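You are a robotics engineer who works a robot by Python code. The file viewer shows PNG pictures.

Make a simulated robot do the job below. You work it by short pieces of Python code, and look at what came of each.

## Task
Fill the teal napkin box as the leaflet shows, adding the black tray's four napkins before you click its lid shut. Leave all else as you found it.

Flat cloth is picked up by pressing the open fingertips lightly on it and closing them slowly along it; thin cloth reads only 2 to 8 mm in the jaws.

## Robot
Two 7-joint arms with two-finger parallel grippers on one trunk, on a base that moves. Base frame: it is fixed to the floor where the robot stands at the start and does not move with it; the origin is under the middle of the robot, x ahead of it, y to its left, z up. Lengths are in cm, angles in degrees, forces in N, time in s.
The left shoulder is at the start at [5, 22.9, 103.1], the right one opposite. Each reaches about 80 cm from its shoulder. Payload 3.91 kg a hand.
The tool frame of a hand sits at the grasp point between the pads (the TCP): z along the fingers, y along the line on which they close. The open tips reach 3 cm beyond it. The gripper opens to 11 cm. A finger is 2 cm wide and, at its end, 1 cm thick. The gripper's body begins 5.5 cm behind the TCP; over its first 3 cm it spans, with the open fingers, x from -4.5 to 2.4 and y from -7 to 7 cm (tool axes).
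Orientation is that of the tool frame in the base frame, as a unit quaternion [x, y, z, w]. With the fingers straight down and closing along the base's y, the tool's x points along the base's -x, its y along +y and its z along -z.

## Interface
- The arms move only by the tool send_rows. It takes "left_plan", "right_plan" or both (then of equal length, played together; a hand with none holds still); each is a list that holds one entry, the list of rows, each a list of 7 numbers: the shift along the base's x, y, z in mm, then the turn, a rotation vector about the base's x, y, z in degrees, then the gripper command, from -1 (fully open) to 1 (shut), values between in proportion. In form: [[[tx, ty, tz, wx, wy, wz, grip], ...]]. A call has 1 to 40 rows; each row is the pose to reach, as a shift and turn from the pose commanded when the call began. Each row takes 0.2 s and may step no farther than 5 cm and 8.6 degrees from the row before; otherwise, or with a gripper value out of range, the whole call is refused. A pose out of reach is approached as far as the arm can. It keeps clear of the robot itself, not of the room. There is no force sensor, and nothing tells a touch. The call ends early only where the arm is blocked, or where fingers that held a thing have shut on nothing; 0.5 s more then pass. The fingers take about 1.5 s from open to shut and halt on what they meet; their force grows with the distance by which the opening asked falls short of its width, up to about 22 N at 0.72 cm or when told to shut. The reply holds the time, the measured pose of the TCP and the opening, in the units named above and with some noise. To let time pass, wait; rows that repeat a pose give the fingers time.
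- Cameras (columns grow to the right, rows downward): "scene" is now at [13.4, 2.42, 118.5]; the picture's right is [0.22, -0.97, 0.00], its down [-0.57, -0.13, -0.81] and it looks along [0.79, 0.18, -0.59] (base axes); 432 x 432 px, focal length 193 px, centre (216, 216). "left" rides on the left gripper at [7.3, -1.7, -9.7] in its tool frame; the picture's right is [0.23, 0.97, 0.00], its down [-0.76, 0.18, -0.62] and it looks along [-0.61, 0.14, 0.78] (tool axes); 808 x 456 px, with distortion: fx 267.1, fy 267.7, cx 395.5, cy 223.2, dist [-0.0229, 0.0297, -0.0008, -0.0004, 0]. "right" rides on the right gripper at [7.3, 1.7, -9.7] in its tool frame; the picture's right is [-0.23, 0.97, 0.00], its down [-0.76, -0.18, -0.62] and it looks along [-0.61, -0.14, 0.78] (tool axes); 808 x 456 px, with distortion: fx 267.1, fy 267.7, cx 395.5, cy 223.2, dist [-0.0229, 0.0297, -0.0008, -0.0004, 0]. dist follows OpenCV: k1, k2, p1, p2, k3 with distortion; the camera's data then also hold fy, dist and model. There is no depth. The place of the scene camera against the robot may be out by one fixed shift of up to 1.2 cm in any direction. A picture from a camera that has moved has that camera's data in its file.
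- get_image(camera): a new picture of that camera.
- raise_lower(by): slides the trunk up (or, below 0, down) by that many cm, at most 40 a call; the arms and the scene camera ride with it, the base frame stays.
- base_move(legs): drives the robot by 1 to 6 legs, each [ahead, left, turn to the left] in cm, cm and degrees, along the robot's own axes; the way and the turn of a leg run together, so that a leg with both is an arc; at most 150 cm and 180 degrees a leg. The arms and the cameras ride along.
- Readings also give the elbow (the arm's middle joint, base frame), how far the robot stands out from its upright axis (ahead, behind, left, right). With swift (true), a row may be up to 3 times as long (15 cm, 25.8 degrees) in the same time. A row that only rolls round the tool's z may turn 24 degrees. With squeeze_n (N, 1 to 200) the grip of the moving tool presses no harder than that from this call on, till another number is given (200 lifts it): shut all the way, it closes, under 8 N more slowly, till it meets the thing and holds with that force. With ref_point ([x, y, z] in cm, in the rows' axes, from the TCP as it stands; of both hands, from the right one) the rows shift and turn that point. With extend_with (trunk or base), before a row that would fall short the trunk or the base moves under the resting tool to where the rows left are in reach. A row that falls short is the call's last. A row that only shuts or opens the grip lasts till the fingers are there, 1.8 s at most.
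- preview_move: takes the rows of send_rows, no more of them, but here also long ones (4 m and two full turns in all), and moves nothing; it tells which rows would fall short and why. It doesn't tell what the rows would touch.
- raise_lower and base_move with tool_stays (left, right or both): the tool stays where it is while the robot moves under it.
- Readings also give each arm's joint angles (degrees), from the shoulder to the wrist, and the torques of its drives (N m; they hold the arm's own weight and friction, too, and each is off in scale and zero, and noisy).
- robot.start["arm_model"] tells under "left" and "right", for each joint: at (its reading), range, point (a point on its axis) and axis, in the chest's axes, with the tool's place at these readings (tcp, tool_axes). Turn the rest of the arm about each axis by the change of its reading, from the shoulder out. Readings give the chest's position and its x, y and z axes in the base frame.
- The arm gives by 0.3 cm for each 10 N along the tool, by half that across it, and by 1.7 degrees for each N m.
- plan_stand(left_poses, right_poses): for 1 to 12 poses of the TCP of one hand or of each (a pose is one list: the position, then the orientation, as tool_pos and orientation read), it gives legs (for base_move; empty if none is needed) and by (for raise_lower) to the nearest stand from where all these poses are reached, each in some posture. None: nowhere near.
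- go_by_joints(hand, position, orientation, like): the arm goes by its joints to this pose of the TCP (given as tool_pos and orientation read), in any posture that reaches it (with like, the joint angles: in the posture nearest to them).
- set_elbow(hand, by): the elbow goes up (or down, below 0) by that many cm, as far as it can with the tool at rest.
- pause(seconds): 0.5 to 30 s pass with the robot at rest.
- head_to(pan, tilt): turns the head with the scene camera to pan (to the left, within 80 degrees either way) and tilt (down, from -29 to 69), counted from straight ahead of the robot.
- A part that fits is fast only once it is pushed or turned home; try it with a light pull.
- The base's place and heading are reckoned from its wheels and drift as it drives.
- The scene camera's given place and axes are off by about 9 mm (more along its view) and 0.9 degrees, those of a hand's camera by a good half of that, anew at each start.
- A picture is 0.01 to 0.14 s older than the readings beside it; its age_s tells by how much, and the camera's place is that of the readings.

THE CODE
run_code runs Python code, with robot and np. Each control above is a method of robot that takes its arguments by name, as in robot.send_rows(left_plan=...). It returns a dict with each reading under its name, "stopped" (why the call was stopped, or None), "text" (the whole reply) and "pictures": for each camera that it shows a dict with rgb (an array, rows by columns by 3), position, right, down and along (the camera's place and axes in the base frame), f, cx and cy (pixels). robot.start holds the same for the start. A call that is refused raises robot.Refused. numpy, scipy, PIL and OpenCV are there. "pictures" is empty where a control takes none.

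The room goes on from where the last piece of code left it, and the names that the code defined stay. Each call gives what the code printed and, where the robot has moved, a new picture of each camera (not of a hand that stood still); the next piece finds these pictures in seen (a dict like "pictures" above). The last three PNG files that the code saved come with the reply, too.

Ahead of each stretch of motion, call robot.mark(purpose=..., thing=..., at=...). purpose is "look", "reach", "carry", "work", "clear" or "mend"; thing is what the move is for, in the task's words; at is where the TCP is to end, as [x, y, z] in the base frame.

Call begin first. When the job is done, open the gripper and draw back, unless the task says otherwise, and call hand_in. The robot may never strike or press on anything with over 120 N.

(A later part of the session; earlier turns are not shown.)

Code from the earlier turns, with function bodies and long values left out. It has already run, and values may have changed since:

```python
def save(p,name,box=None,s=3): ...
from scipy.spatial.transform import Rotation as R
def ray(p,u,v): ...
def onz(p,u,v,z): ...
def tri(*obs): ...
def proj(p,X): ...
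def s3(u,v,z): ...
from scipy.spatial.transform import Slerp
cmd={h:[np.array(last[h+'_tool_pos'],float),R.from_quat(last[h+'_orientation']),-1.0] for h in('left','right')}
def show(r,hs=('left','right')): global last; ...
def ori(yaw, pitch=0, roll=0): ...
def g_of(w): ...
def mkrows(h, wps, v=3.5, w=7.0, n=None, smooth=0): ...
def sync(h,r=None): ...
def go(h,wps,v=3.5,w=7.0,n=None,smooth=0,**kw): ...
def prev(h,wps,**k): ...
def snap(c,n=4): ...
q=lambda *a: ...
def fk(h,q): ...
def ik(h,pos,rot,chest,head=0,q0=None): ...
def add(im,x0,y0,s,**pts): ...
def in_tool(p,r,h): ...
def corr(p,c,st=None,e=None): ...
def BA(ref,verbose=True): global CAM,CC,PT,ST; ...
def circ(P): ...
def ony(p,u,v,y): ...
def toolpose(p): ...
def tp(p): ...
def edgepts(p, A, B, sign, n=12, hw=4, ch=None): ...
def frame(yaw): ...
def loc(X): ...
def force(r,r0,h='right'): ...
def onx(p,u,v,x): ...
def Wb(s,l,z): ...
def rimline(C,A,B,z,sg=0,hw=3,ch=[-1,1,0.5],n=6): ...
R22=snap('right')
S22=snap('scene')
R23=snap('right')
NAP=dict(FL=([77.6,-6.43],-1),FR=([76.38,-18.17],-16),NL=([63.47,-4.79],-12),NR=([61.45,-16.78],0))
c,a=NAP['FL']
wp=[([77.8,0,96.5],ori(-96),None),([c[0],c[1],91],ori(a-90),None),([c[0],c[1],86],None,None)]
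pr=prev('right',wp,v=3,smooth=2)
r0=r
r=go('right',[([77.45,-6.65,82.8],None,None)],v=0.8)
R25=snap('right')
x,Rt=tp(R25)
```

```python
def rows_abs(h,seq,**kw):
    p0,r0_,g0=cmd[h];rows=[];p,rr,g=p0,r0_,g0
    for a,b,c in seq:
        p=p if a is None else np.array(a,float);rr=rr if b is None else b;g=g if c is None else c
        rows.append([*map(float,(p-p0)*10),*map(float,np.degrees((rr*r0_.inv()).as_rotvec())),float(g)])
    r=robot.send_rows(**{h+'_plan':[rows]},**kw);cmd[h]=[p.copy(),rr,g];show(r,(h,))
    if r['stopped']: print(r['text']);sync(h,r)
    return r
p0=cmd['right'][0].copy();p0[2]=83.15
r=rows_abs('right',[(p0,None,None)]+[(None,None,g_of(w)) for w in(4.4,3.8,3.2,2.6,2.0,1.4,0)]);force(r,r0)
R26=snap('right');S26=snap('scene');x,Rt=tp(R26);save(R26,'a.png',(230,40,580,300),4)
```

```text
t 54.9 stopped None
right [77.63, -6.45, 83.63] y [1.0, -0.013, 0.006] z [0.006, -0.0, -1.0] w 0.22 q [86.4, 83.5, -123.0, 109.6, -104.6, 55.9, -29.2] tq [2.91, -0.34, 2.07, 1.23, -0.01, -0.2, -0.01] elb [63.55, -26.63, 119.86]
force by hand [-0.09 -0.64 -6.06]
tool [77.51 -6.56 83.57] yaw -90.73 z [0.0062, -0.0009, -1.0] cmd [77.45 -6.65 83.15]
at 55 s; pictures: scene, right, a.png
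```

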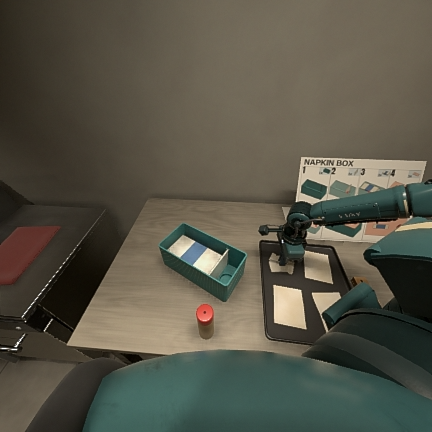

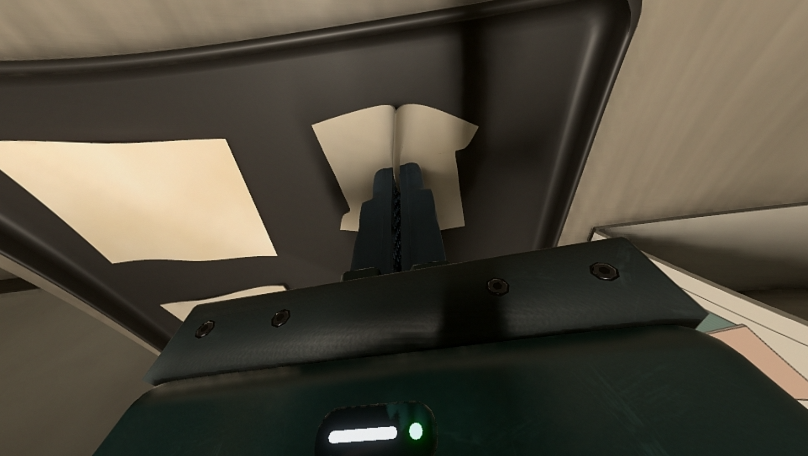

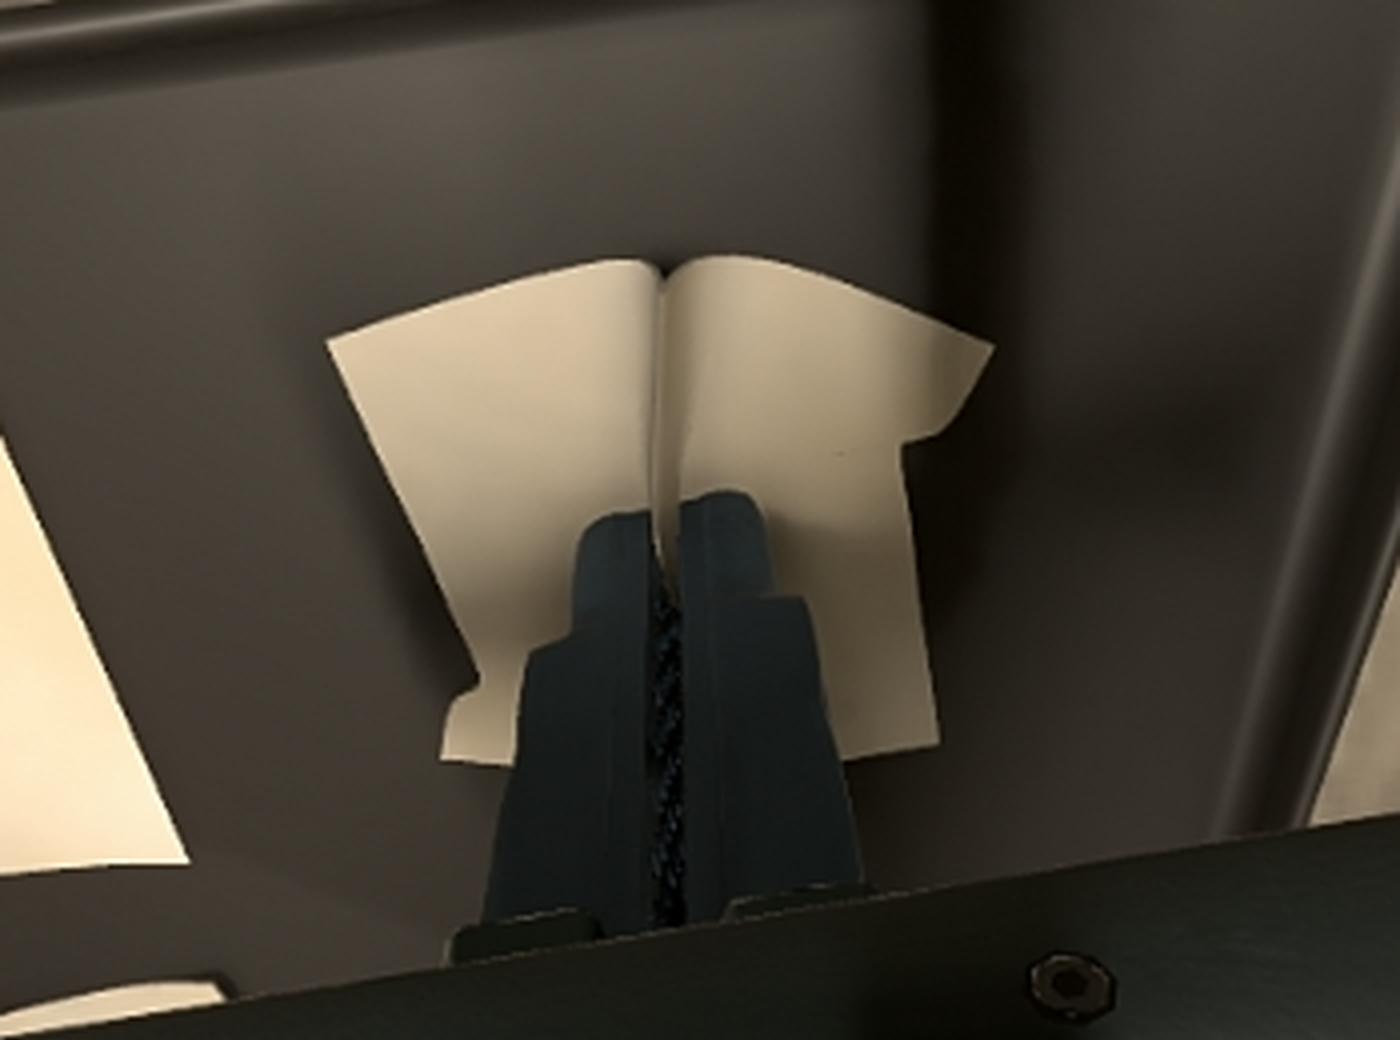

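```python
p0=cmd['right'][0].copy()
wp=[([p0[0],p0[1],87],None,None),([77.3,-4,96],ori(-84),None),([77.2,4,99.5],ori(-66),None),(Wb(-0.3,8,99.5),ori(-31),None),(Wb(-0.3,9,96.5),ori(-29.3),None)]
pr=prev('right',wp,v=2.5,w=6,smooth=2)
if 'every row' in pr['text']:
    robot.mark(purpose='carry',thing='first napkin',at=list(map(float,Wb(-0.3,9,88.3))))
    r=go('right',wp,v=2.5,w=6,smooth=2)
    R27=snap('right');S27=snap('scene');x,Rt=tp(R27);print(loc(x));save(R27,'a.png',(200,0,620,300),3);save(S27,'c.png',(140,180,270,310),8)
```

```text
every row is in reach
t 59.4 stopped None
right [77.01, 24.18, 96.54] y [0.489, 0.872, 0.001] z [-0.001, 0.002, -1.0] w 0.22 q [92.6, 37.8, -103.6, 98.6, -89.8, 77.8, -60.7] tq [9.15, -0.68, 4.75, 0.36, -0.02, -0.21, -0.06] elb [74.94, -5.02, 121.76]
tool [76.86 24.07 96.47] yaw -29.37 z [0.0011, -0.0, -1.0] cmd [76.84 24.   96.5 ]
[[-0.32  9.07 96.47]]
at 59 s; pictures: scene, right, a.png, c.png
```

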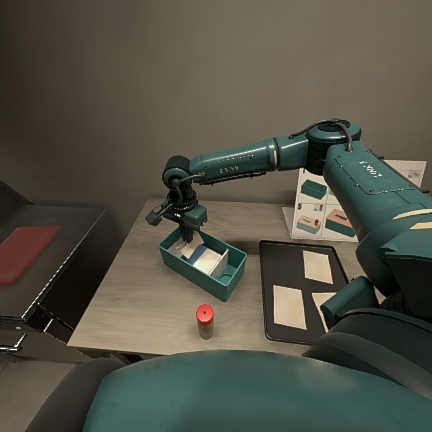

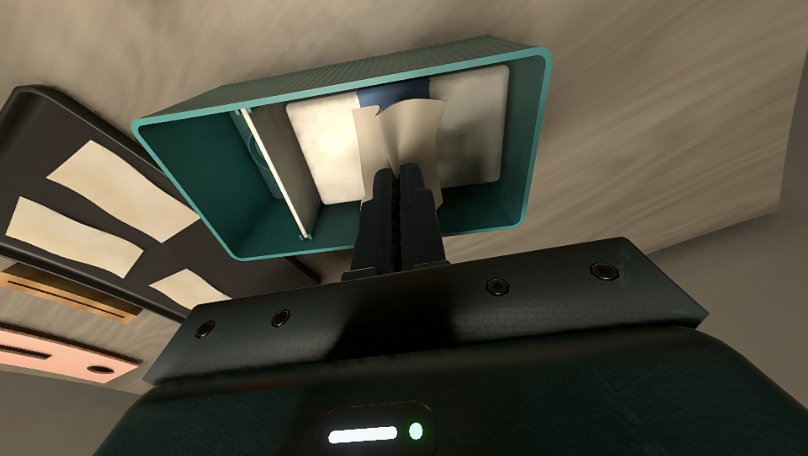

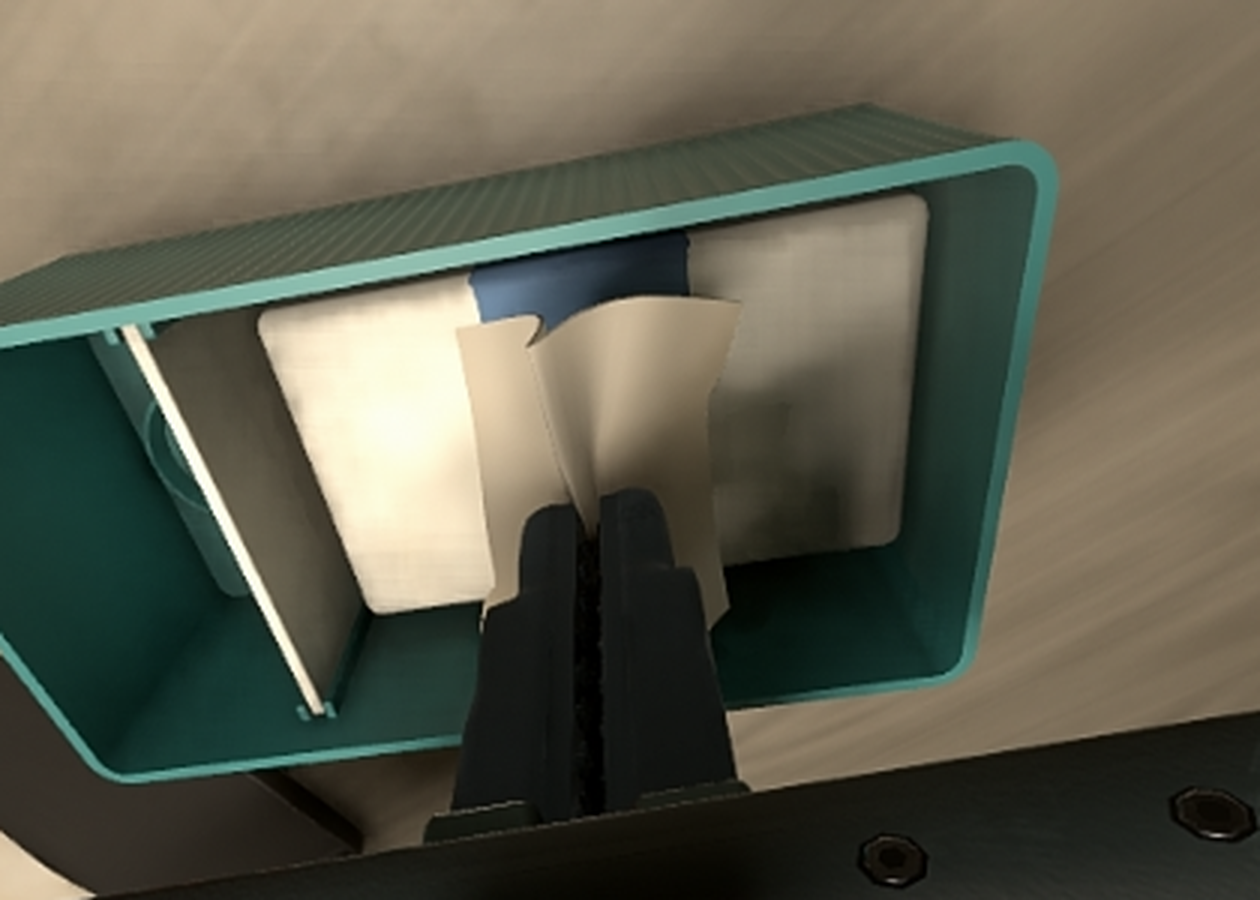

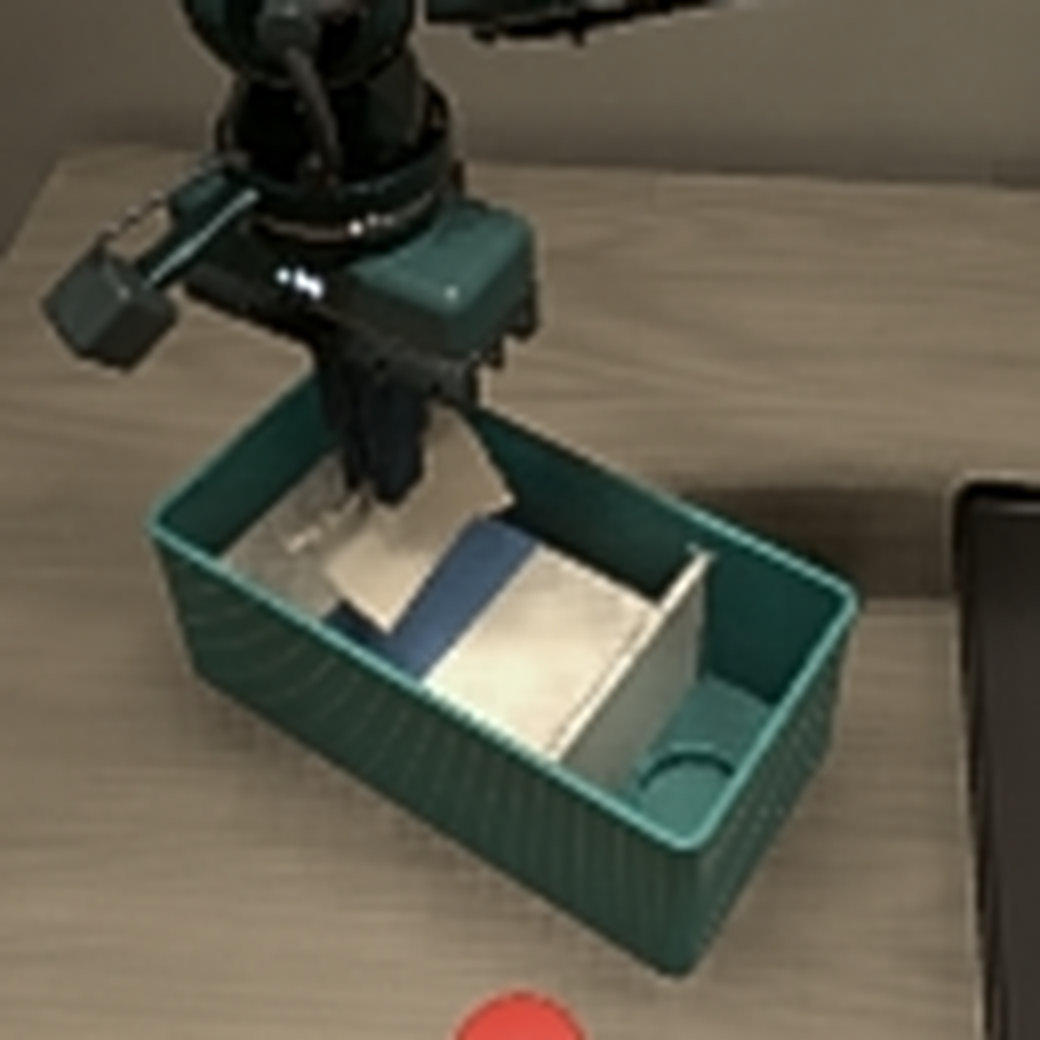

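```python
r0=r
r=go('right',[(Wb(-0.3,9,88.1),None,None)],v=1.2);force(r,r0)
R28=snap('right');tp(R28);save(R28,'b.png',(200,0,620,300),3)
robot.mark(purpose='clear',thing='first napkin',at=list(map(float,Wb(-0.3,9,95))))
r=go('right',[(None,None,g_of(5))]);force(r,r0)
R29=snap('right');S29=snap('scene');x,Rt=tp(R29);print(loc(x));save(R29,'a.png',(200,0,620,300),3);save(S29,'c.png',(140,180,270,310),8)
```

```text
t 61.7 stopped None
right [77.1, 24.18, 88.46] y [0.489, 0.872, 0.004] z [0.001, 0.004, -1.0] w 0.22 q [85.1, 35.0, -108.1, 93.7, -95.9, 69.3, -60.7] tq [7.08, -1.27, 2.92, 1.31, 0.13, -0.43, -0.04] elb [74.85, -3.82, 118.18]
force by hand [-2.2  -0.2  -4.08]
tool [76.95 24.26 88.52] yaw -29.45 z [0.0041, 0.0018, -1.0] cmd [76.84 24.   88.1 ]
t 62.6 stopped None
right [77.08, 24.37, 88.51] y [0.49, 0.872, 0.003] z [0.006, 0.0, -1.0] w 4.97 q [85.1, 34.8, -108.1, 93.6, -95.9, 69.4, -60.7] tq [7.03, -0.5, 2.24, 0.7, 0.08, 0.15, -0.07] elb [74.83, -3.75, 118.09]
force by hand [-1.22 -2.13 -4.28]
tool [76.97 24.31 88.49] yaw -29.31 z [0.0029, 0.0004, -1.0] cmd [76.84 24.   88.1 ]
[[-0.35  9.34 88.49]]
at 63 s; pictures: scene, right, b.png, a.png, c.png
```

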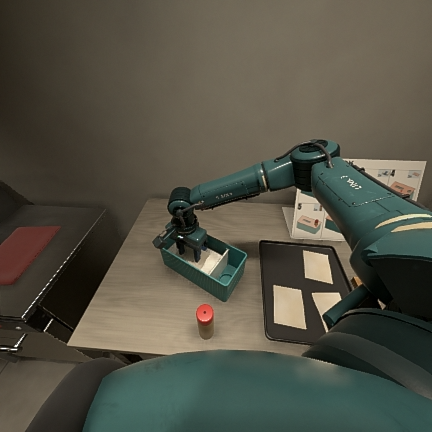

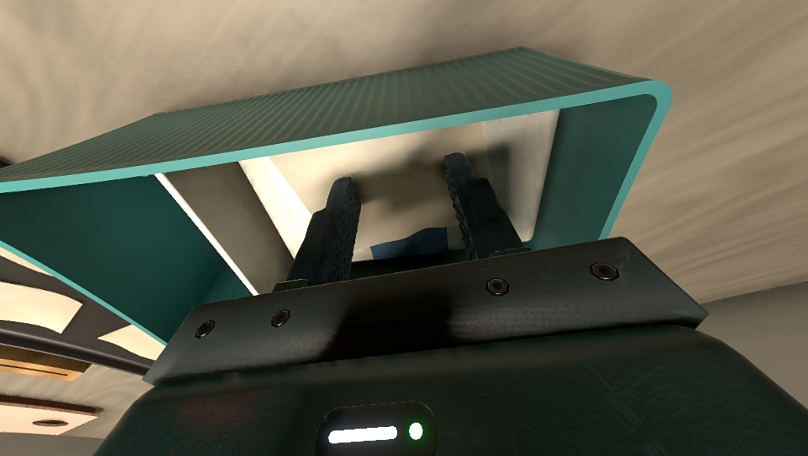

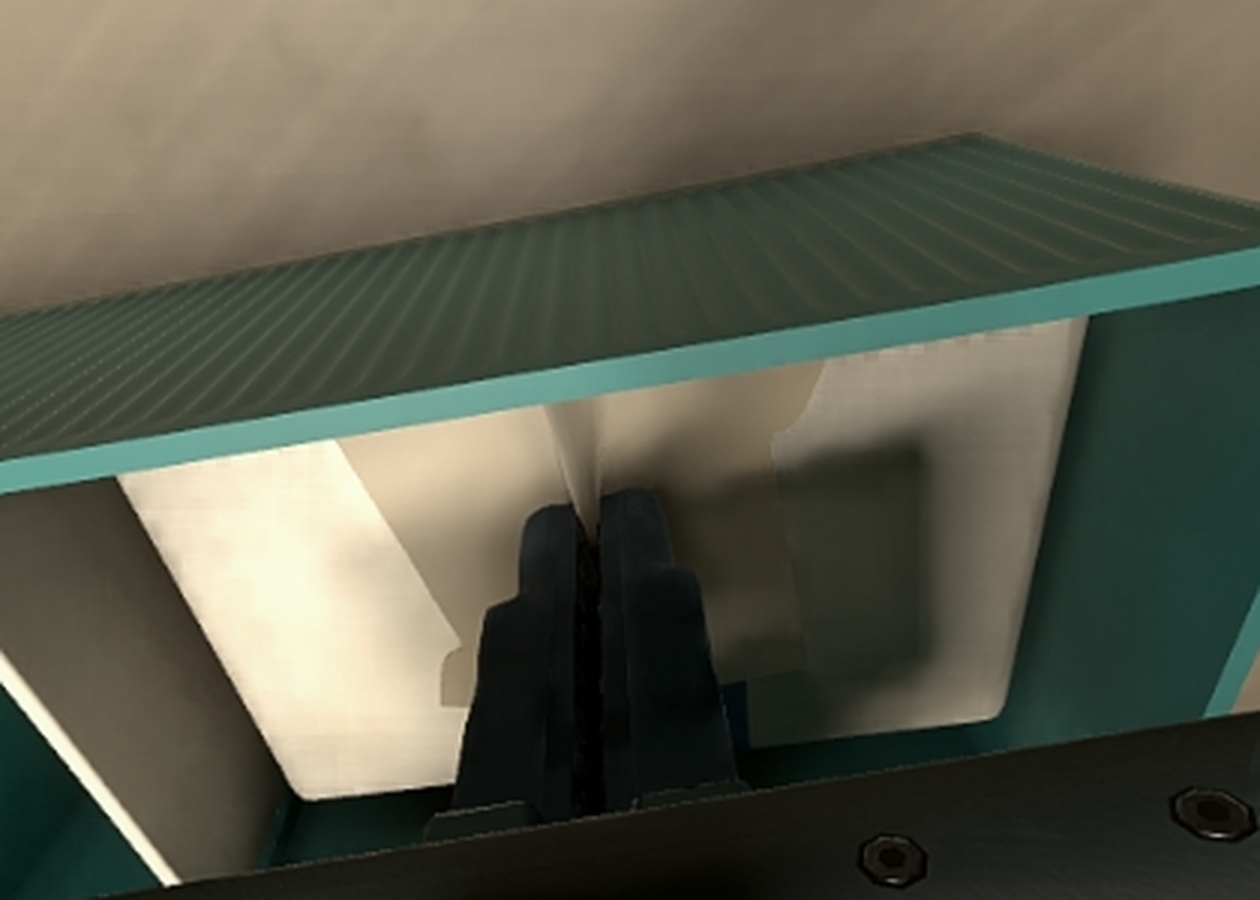

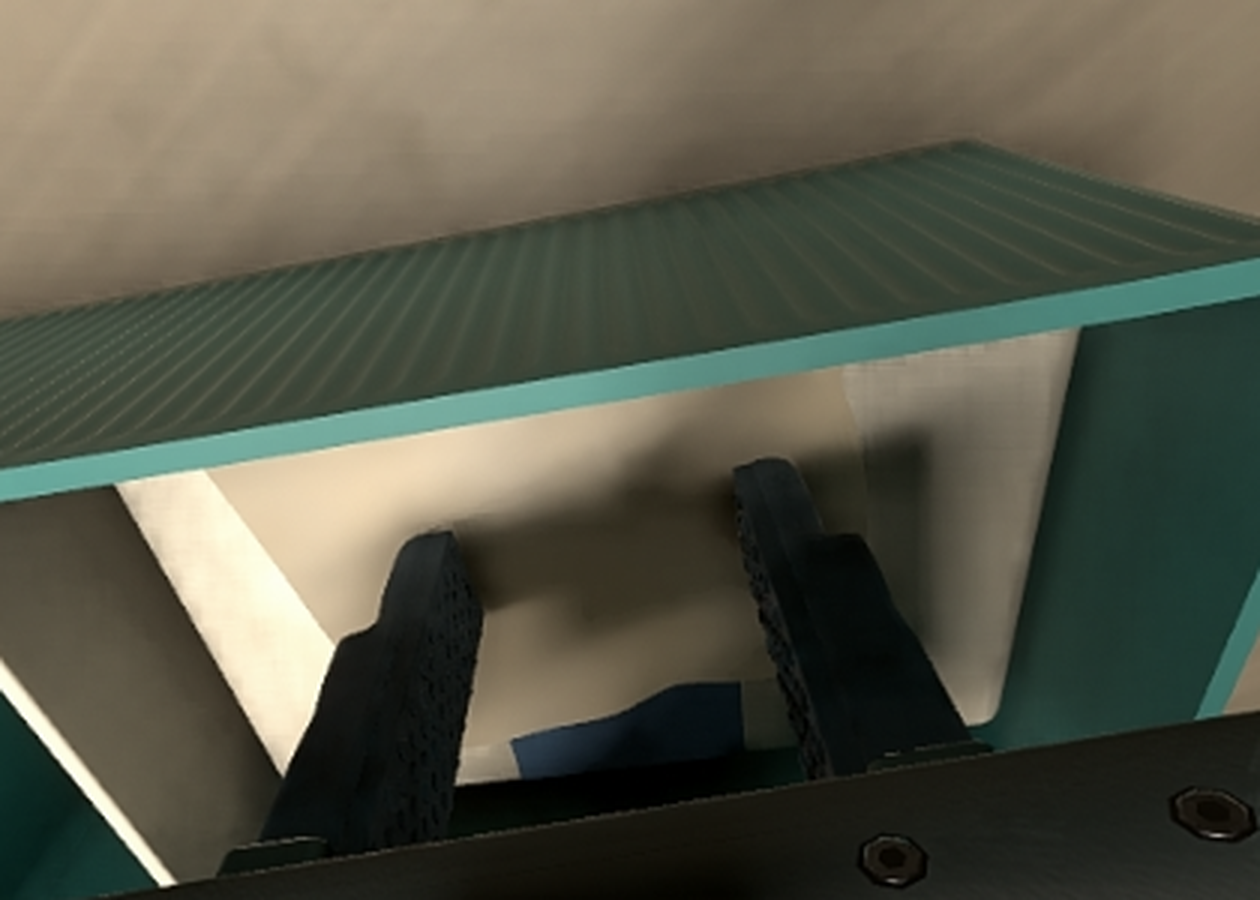

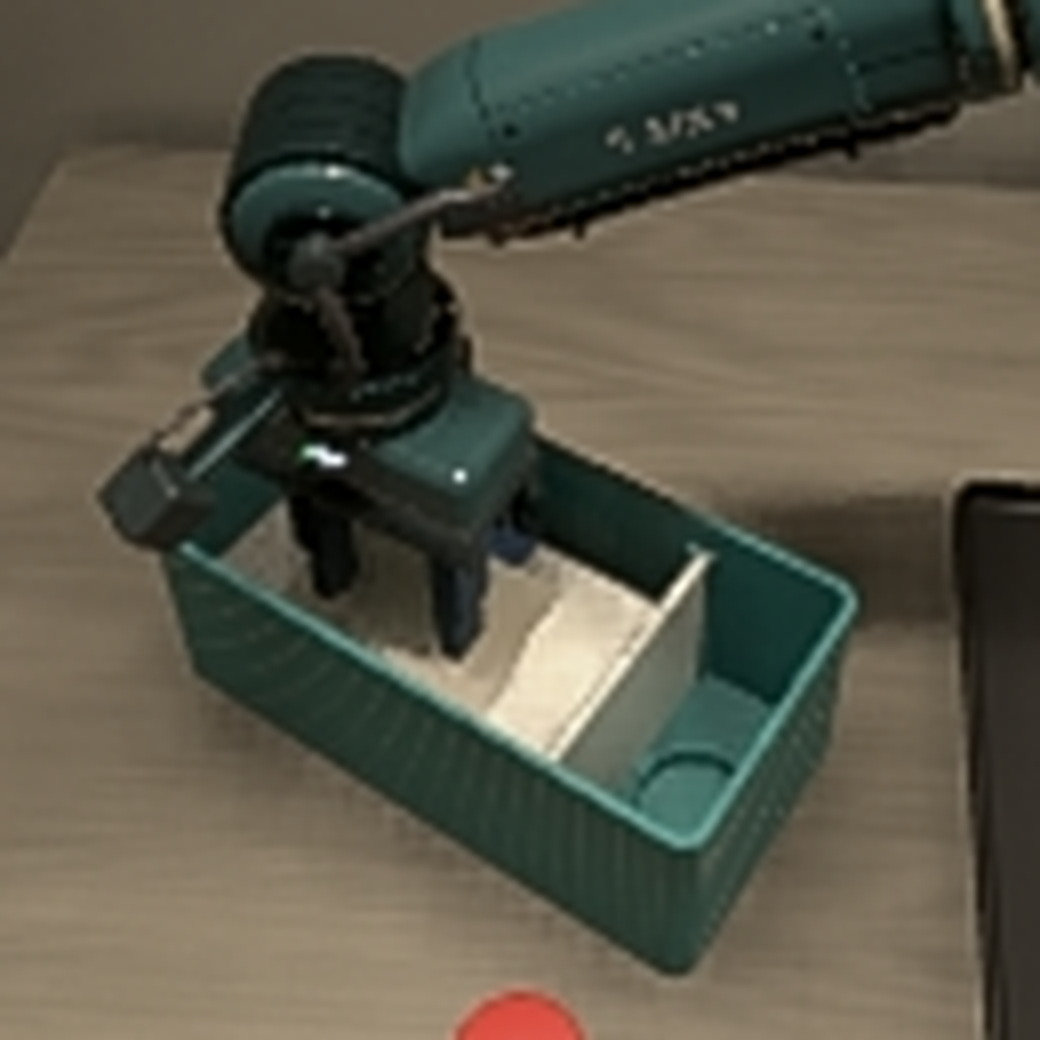

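```python
def path(h,wps,w=6.5,smooth=2):
    # wps: (pos,rot,grip,speed in cm per row)
    p0,r0_,g0=cmd[h];ps=[p0];rs=[r0_];gs=[g0];seg=[]
    for p,rr,g,v in wps:
        ps.append(ps[-1] if p is None else np.array(p,float));rs.append(rs[-1] if rr is None else rr);gs.append(gs[-1] if g is None else g)
        seg.append(max(np.linalg.norm(ps[-1]-ps[-2])/v,np.degrees((rs[-1]*rs[-2].inv()).magnitude())/w,1e-3))
    T=np.r_[0,np.cumsum(seg)];n=int(np.ceil(T[-1]));ts=np.minimum(np.linspace(0,T[-1],n+1)[1:],T[-1]);ps=np.array(ps);sl=Slerp(T,R.concatenate(rs))
    PP=np.array([[np.interp(t,T,ps[:,k]) for k in range(3)] for t in ts])
    for _ in range(smooth):
        Q=np.vstack([p0,PP]);PP[:-1]=0.25*Q[:-2]+0.5*Q[1:-1]+0.25*Q[2:]
    return [(PP[i],sl(t),float(np.interp(t,T,gs))) for i,t in enumerate(ts)]
def flow(h,wps,**k):
    seq=path(h,wps,**k);p0,r0_,g0=cmd[h]
    rows=[[*map(float,(p-p0)*10),*map(float,np.degrees((rr*r0_.inv()).as_rotvec())),g] for p,rr,g in seq]
    t=robot.preview_move(**{h+'_plan':[rows]})['text']
    if 'every row' not in t: raise RuntimeError(t)
    return rows_abs(h,seq)
def to_napkin(k,via):
    c,a=NAP[k];c=np.array(c)+[-0.1,-0.2];p=cmd['right'][0]
    robot.mark(purpose='reach',thing='next napkin on the black tray',at=[float(c[0]),float(c[1]),83.5])
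    return flow('right',[(p+[0,0,2],None,None,1.0),([p[0],p[1],95.5],None,g_of(5),2.2),([via[0],via[1],96.5],ori(-29.3+0.55*(a-90+29.3)),None,3.5),([c[0],c[1],90],ori(a-90),None,3.2),([c[0],c[1],85],None,None,1.7),([c[0],c[1],83.15],None,None,0.5)])
def pinch():
    return rows_abs('right',[(None,None,g_of(w)) for w in(4.4,3.8,3.2,2.6,2.0,1.4,0)])
r=to_napkin('FR',(76.5,2))
R30=snap('right');S30=snap('scene');tp(R30);save(S30,'c.png',(140,200,360,350),6)
```

```text
t 67.9 stopped None
right [76.36, -18.34, 83.41] y [0.962, -0.273, 0.0] z [0.0, 0.0, -1.0] w 5.02 q [85.4, 99.7, -122.5, 104.5, -99.8, 54.1, -36.9] tq [1.52, -0.85, 2.42, 0.69, 0.15, -0.51, -0.03] elb [55.99, -31.46, 120.4]
tool [ 76.49 -18.14  83.58] yaw -105.92 z [0.0012, 0.0016, -1.0] cmd [ 76.28 -18.37  83.15]
at 68 s; pictures: scene, right, c.png
```

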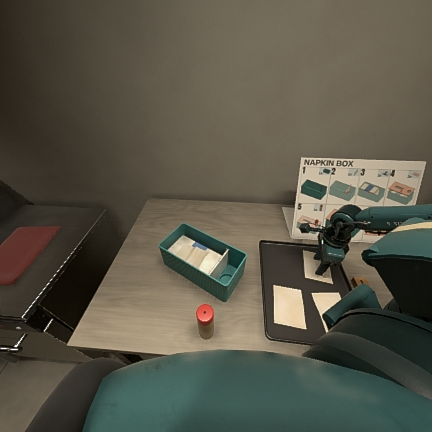

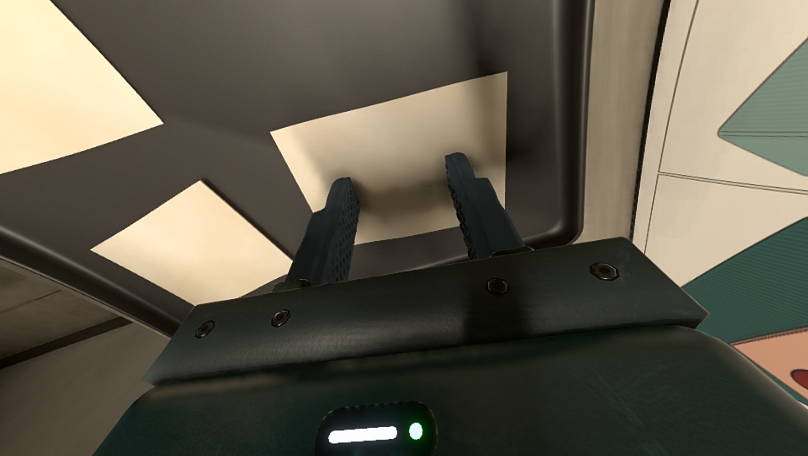

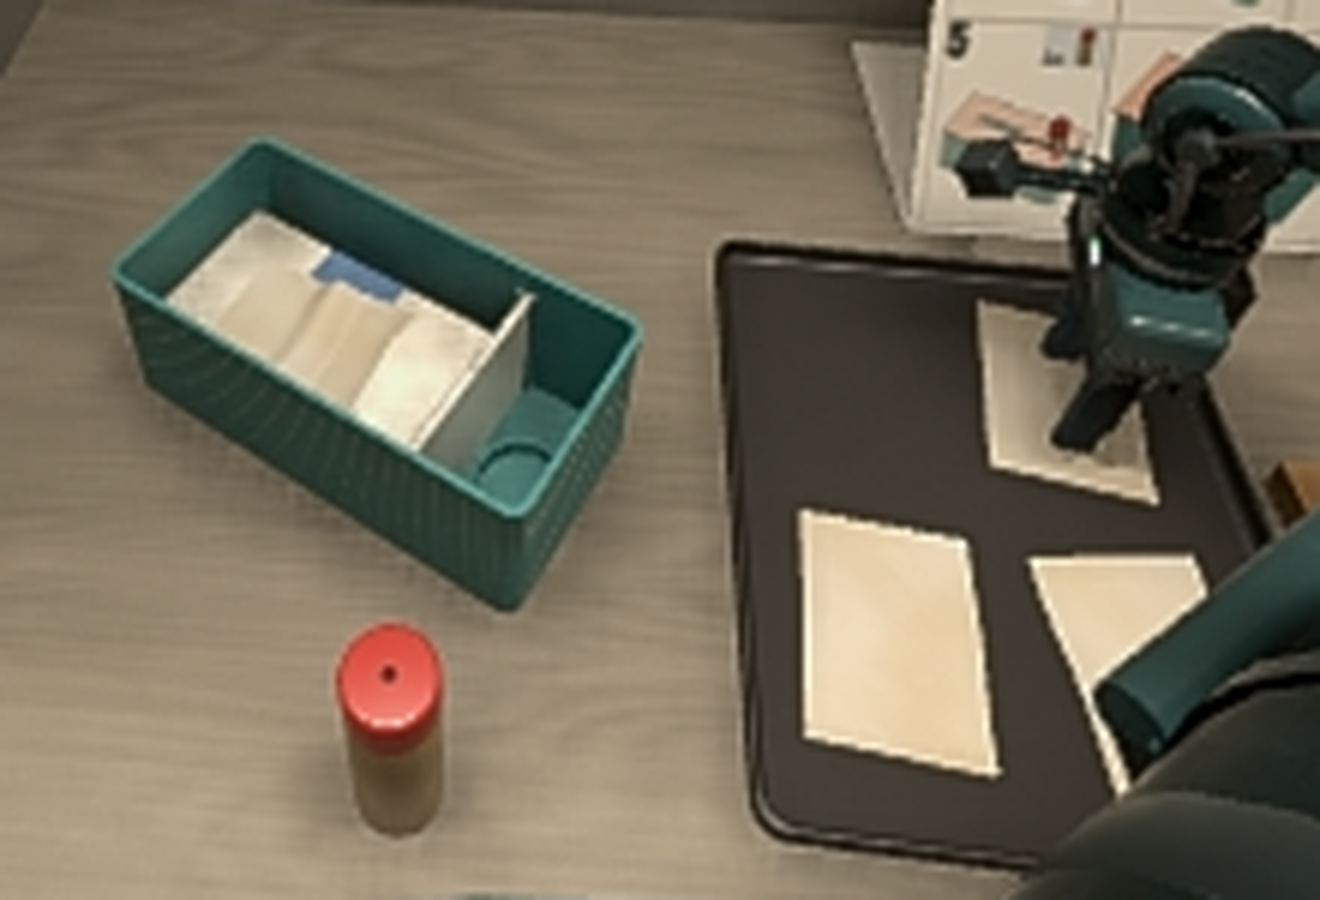

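```python
def to_box(k,via,z,s=0.1,l=8.8):
    c,a=NAP[k];p=cmd['right'][0].copy();y0=a-90
    robot.mark(purpose='carry',thing='napkin',at=list(map(float,Wb(s,l,z))))
    v=np.array(via,float)
    return flow('right',[([p[0],p[1],85.5],None,None,0.8),([*(p[:2]+0.1*(v-p[:2])),90],None,None,1.8),([*(p[:2]+0.5*(v-p[:2])),96.5],ori(y0+0.25*(-29.3-y0)),None,2.5),([*v,99],ori(y0+0.5*(-29.3-y0)),None,3),(Wb(s,l-0.5,98.5),ori(-29.3),None,3),(Wb(s,l,92),None,None,1.8),(Wb(s,l,z),None,None,0.8)])
r=pinch();R31=snap('right');save(R31,'b.png',(200,0,620,300),2)
if r['right_grip_width']>0.12:
    r=to_box('FR',(76.8,2),88.4)
    R32=snap('right');S32=snap('scene');x,Rt=tp(R32);print(loc(x));save(R32,'a.png',(200,0,620,300),3);save(S32,'c.png',(140,200,360,350),5)
```

```text
t 71.1 stopped None
right [76.48, -18.18, 83.54] y [0.963, -0.27, 0.003] z [0.002, -0.003, -1.0] w 0.23 q [85.3, 99.6, -122.4, 104.6, -100.1, 54.1, -36.7] tq [1.05, 0.19, 2.22, 0.67, 0.01, -0.06, -0.04] elb [56.27, -31.04, 120.26]
t 77.3 stopped None
right [77.24, 23.66, 88.76] y [0.491, 0.871, -0.003] z [0.001, -0.004, -1.0] w 0.23 q [83.2, 36.4, -105.2, 94.1, -97.2, 71.5, -61.5] tq [8.28, -1.15, 3.99, 0.29, -0.04, -0.34, -0.04] elb [74.95, -4.75, 117.44]
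tool [77.16 23.63 88.56] yaw -29.43 z [0.0017, -0.0021, -1.0] cmd [77.09 23.63 88.4 ]
[[ 0.16  8.84 88.56]]
at 77 s; pictures: scene, right, b.png, a.png, c.png
```

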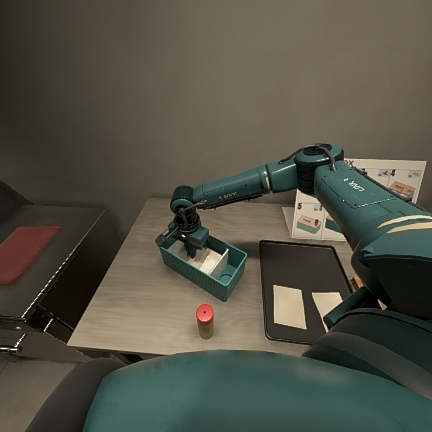

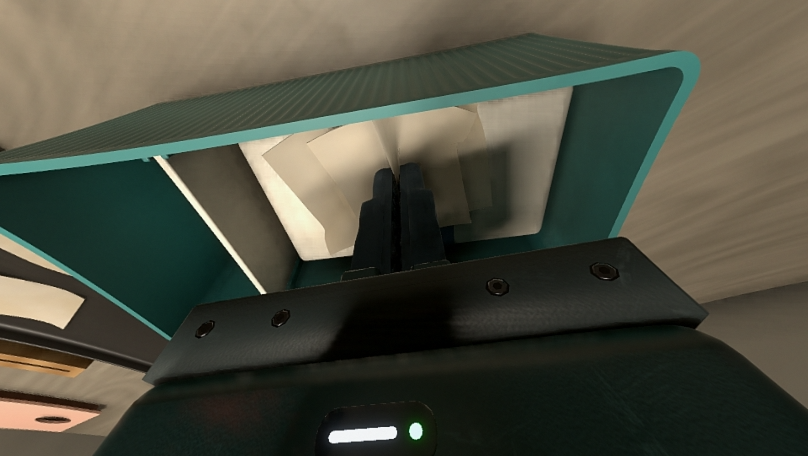

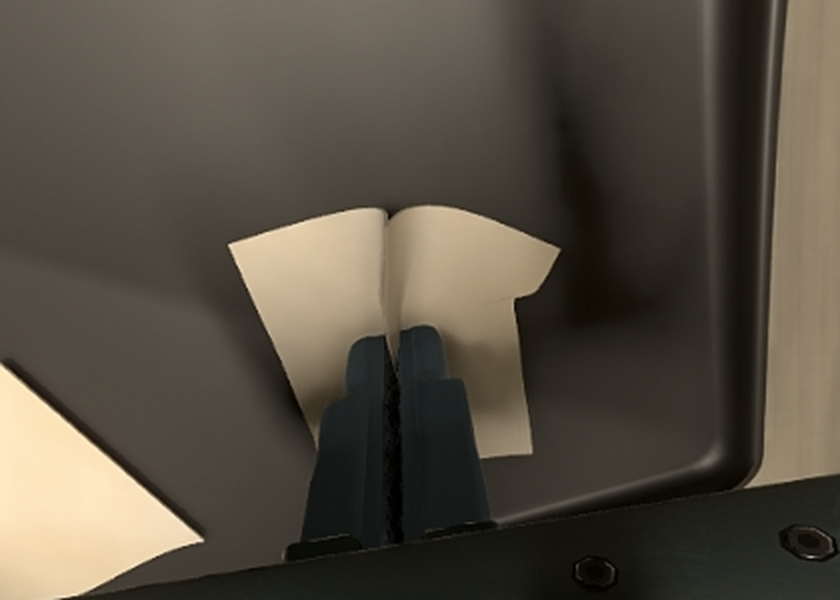

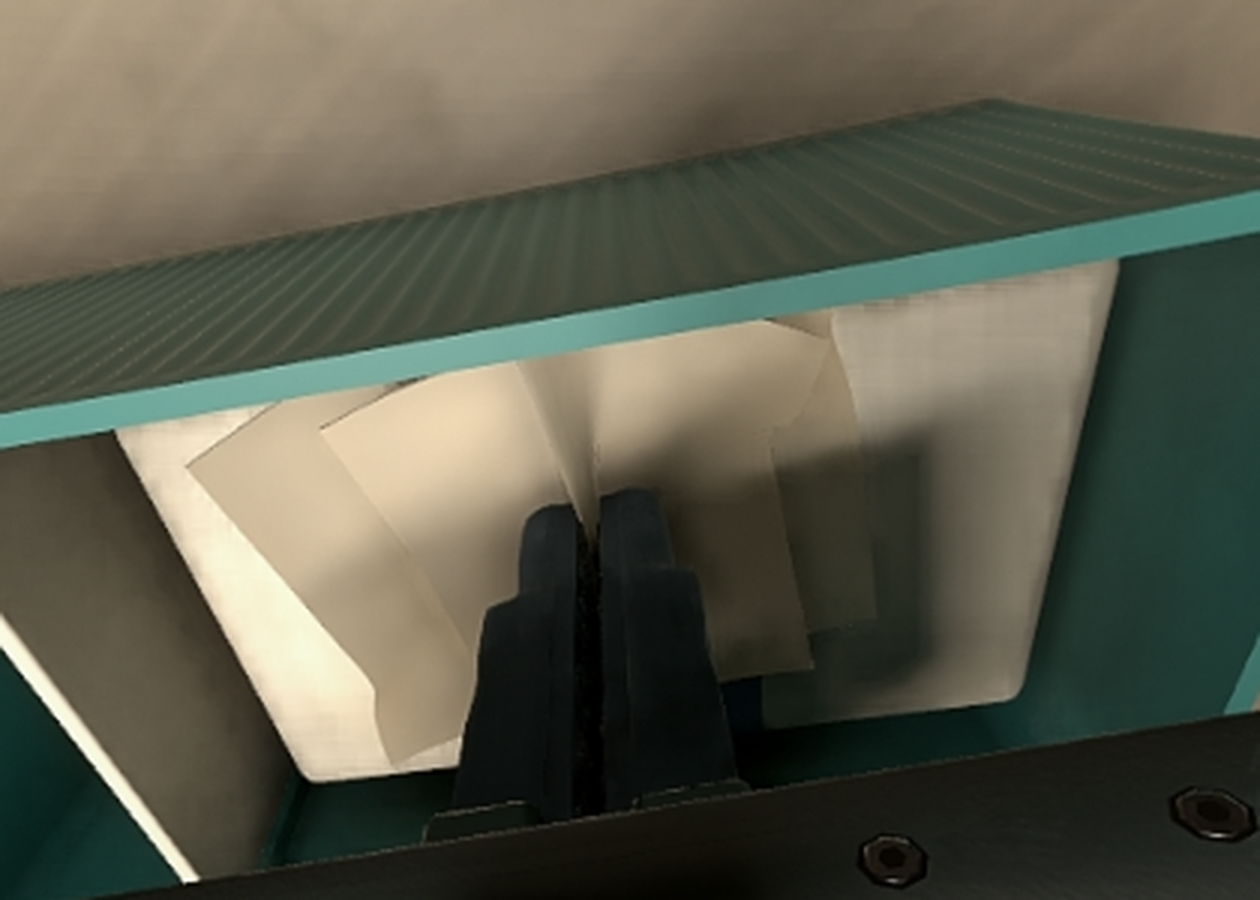

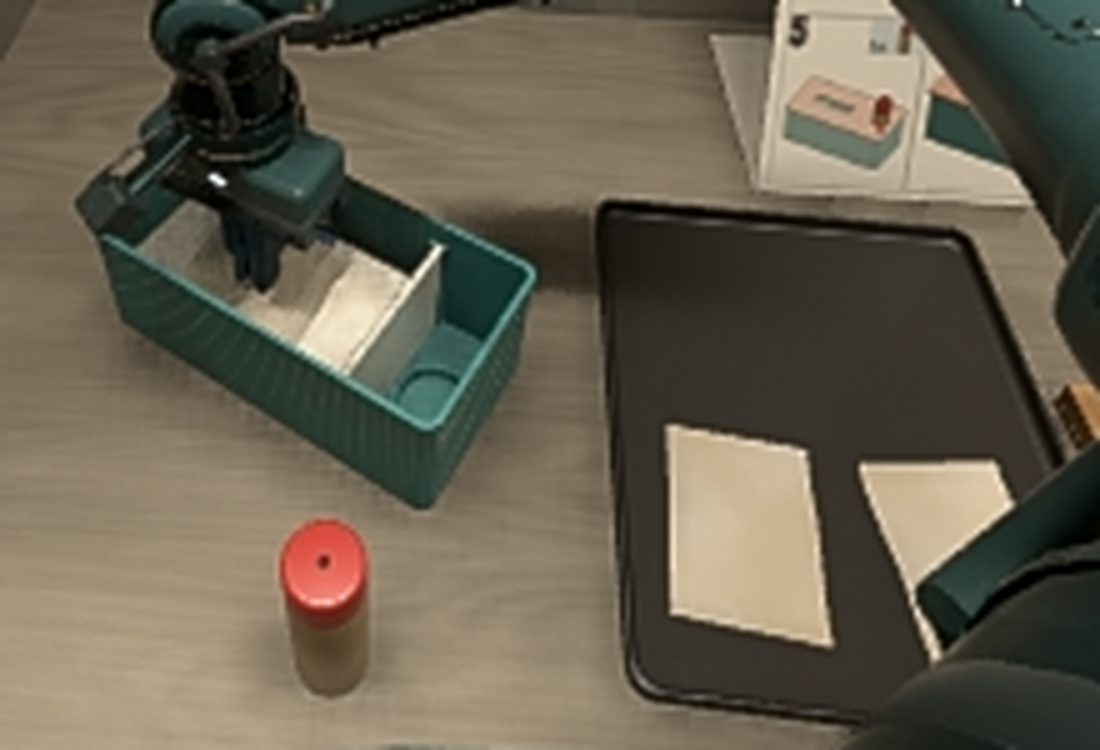

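```python
def to_napkin(k,via,dx=0):
    c,a=NAP[k];c=np.array(c)+[-0.1,-0.2];p=cmd['right'][0]
    robot.mark(purpose='reach',thing='next napkin on the black tray',at=[float(c[0]),float(c[1]),83.5])
    return flow('right',[(p+[0,0,2],None,None,1.0),([p[0],p[1],95.5],None,g_of(5),2.2),([via[0],via[1],96.5],ori(-29.3+0.6*(a-90+29.3)),None,3.5),([c[0]+dx,c[1],90],ori(a-90),None,2.8),([c[0],c[1],85],None,None,1.5),([c[0],c[1],83.15],None,None,0.5)])
robot.mark(purpose='clear',thing='second napkin',at=list(map(float,Wb(0.1,8.8,95))))
r=go('right',[(None,None,g_of(5))]);R33=snap('right');save(R33,'a.png',(200,0,620,300),2.5)
r=to_napkin('NL',(72,4),3)
R34=snap('right');S34=snap('scene');tp(R34);save(S34,'c.png',(140,200,360,350),6)
```

```text
t 78.4 stopped None
right [77.22, 23.66, 88.75] y [0.49, 0.872, 0.002] z [0.002, 0.001, -1.0] w 4.94 q [83.2, 36.5, -105.2, 94.4, -97.4, 71.4, -61.3] tq [8.36, -0.49, 3.89, 1.27, 0.12, 0.02, 0.01] elb [74.59, -4.8, 117.33]
t 83.5 stopped None
right [63.46, -4.87, 83.61] y [0.979, -0.204, 0.002] z [0.001, -0.002, -1.0] w 4.97 q [70.7, 90.6, -120.1, 134.9, -129.4, 57.4, 7.4] tq [1.2, 0.12, 1.07, 2.41, 0.03, -0.84, -0.02] elb [60.14, -28.86, 119.67]
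tool [63.52 -4.82 83.56] yaw -101.83 z [0.0022, -0.002, -1.0] cmd [63.37 -4.99 83.15]
at 84 s; pictures: scene, right, a.png, c.png
```

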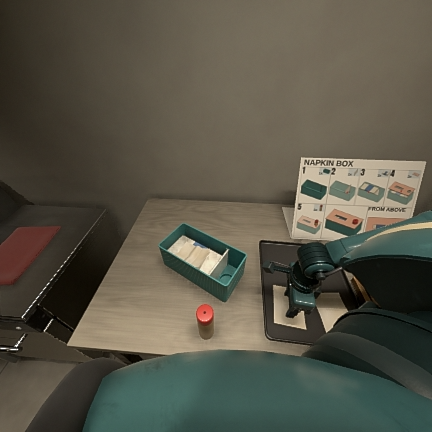

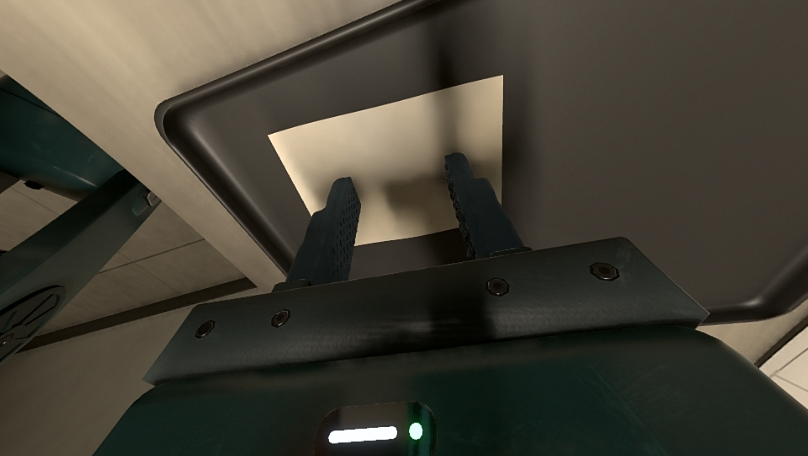

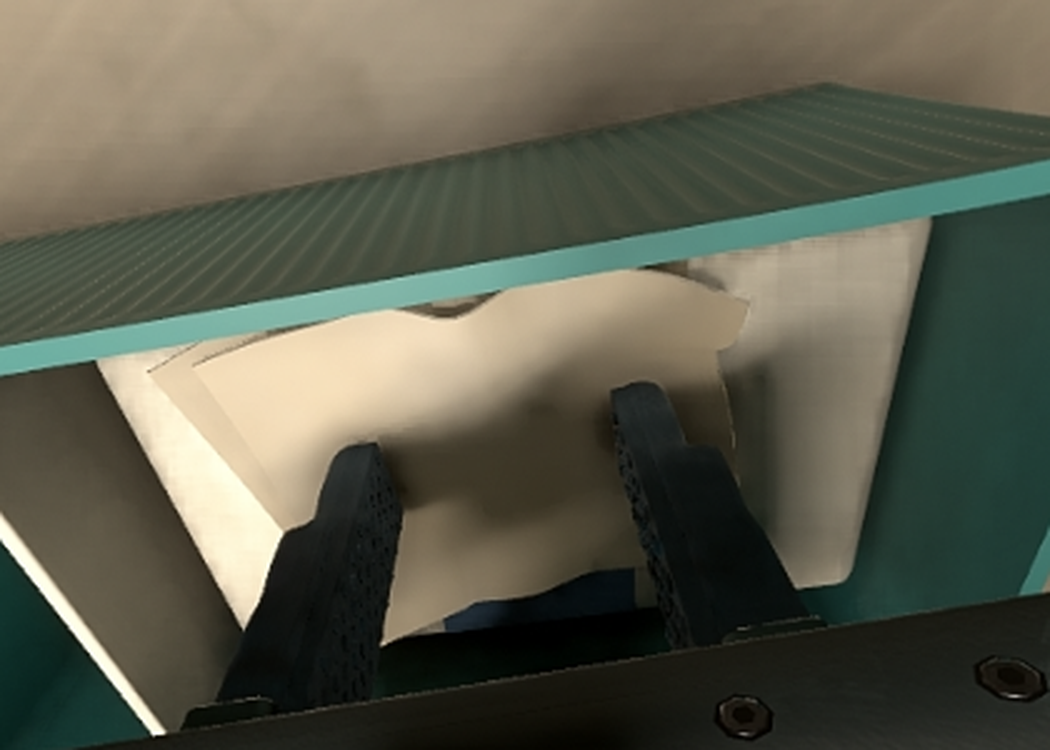

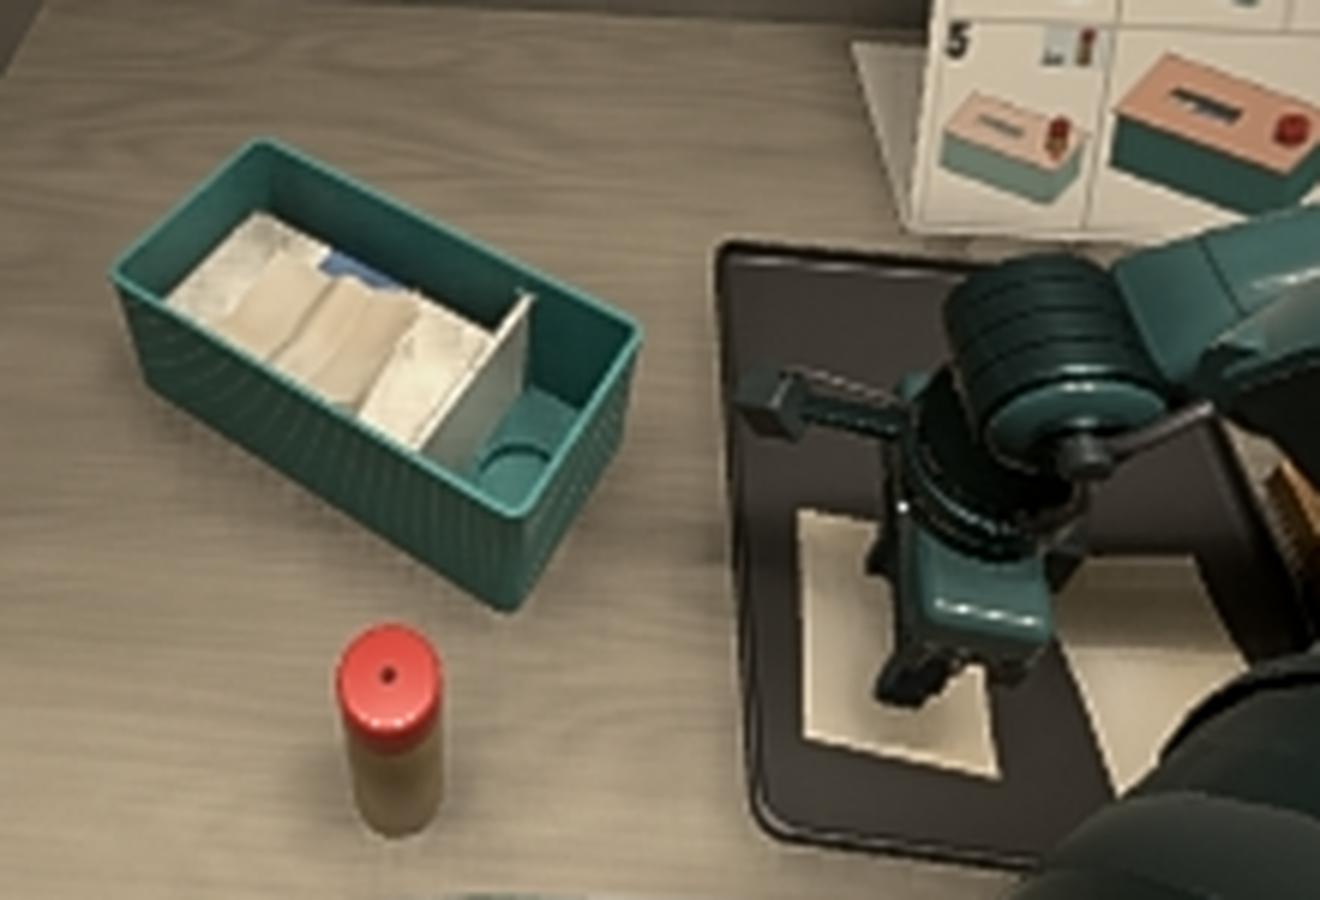

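```python
def to_box(k,via,z,s=0.2,l=9.0,dx=3):
    c,a=NAP[k];p=cmd['right'][0].copy();y0=a-90
    robot.mark(purpose='carry',thing='napkin',at=list(map(float,Wb(s,l,z))))
    v=np.array(via,float);m=p[:2]+[dx,0]
    return flow('right',[([p[0],p[1],85.5],None,None,0.8),([*(m+0.05*(v-m)),90],None,None,1.8),([*(m+0.55*(v-m)),96.5],ori(y0+0.25*(-29.3-y0)),None,2.5),([*v,99],ori(y0+0.45*(-29.3-y0)),None,3),(Wb(s,l-0.5,98.5),ori(-29.3),None,3),(Wb(s,l,92),None,None,1.8),(Wb(s,l,z),None,None,0.8)])
r=pinch();R35=snap('right');save(R35,'b.png',(200,0,620,300),2)
if r['right_grip_width']>0.12:
    r=to_box('NL',(72,3),88.45)
    R36=snap('right');S36=snap('scene');x,Rt=tp(R36);print(loc(x));save(R36,'a.png',(200,0,620,300),2.5)
```

```text
t 86.7 stopped None
right [63.6, -4.74, 83.47] y [0.979, -0.204, 0.005] z [0.006, 0.005, -1.0] w 0.23 q [70.5, 90.8, -120.0, 135.1, -129.8, 57.1, 7.7] tq [1.39, 1.12, 1.11, 2.23, 0.0, -0.16, -0.08] elb [60.23, -29.31, 120.0]
t 92.6 stopped None
right [77.36, 23.77, 88.69] y [0.49, 0.872, 0.006] z [0.003, 0.005, -1.0] w 0.23 q [80.3, 36.8, -101.1, 93.8, -99.4, 73.5, -62.0] tq [8.06, -0.22, 3.63, 1.17, -0.03, -0.02, -0.11] elb [75.03, -4.74, 116.46]
tool [77.31 23.77 88.77] yaw -29.45 z [0.0026, 0.0039, -1.0] cmd [77.28 23.75 88.45]
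[[ 0.22  9.03 88.77]]
at 93 s; pictures: scene, right, b.png, a.png
```

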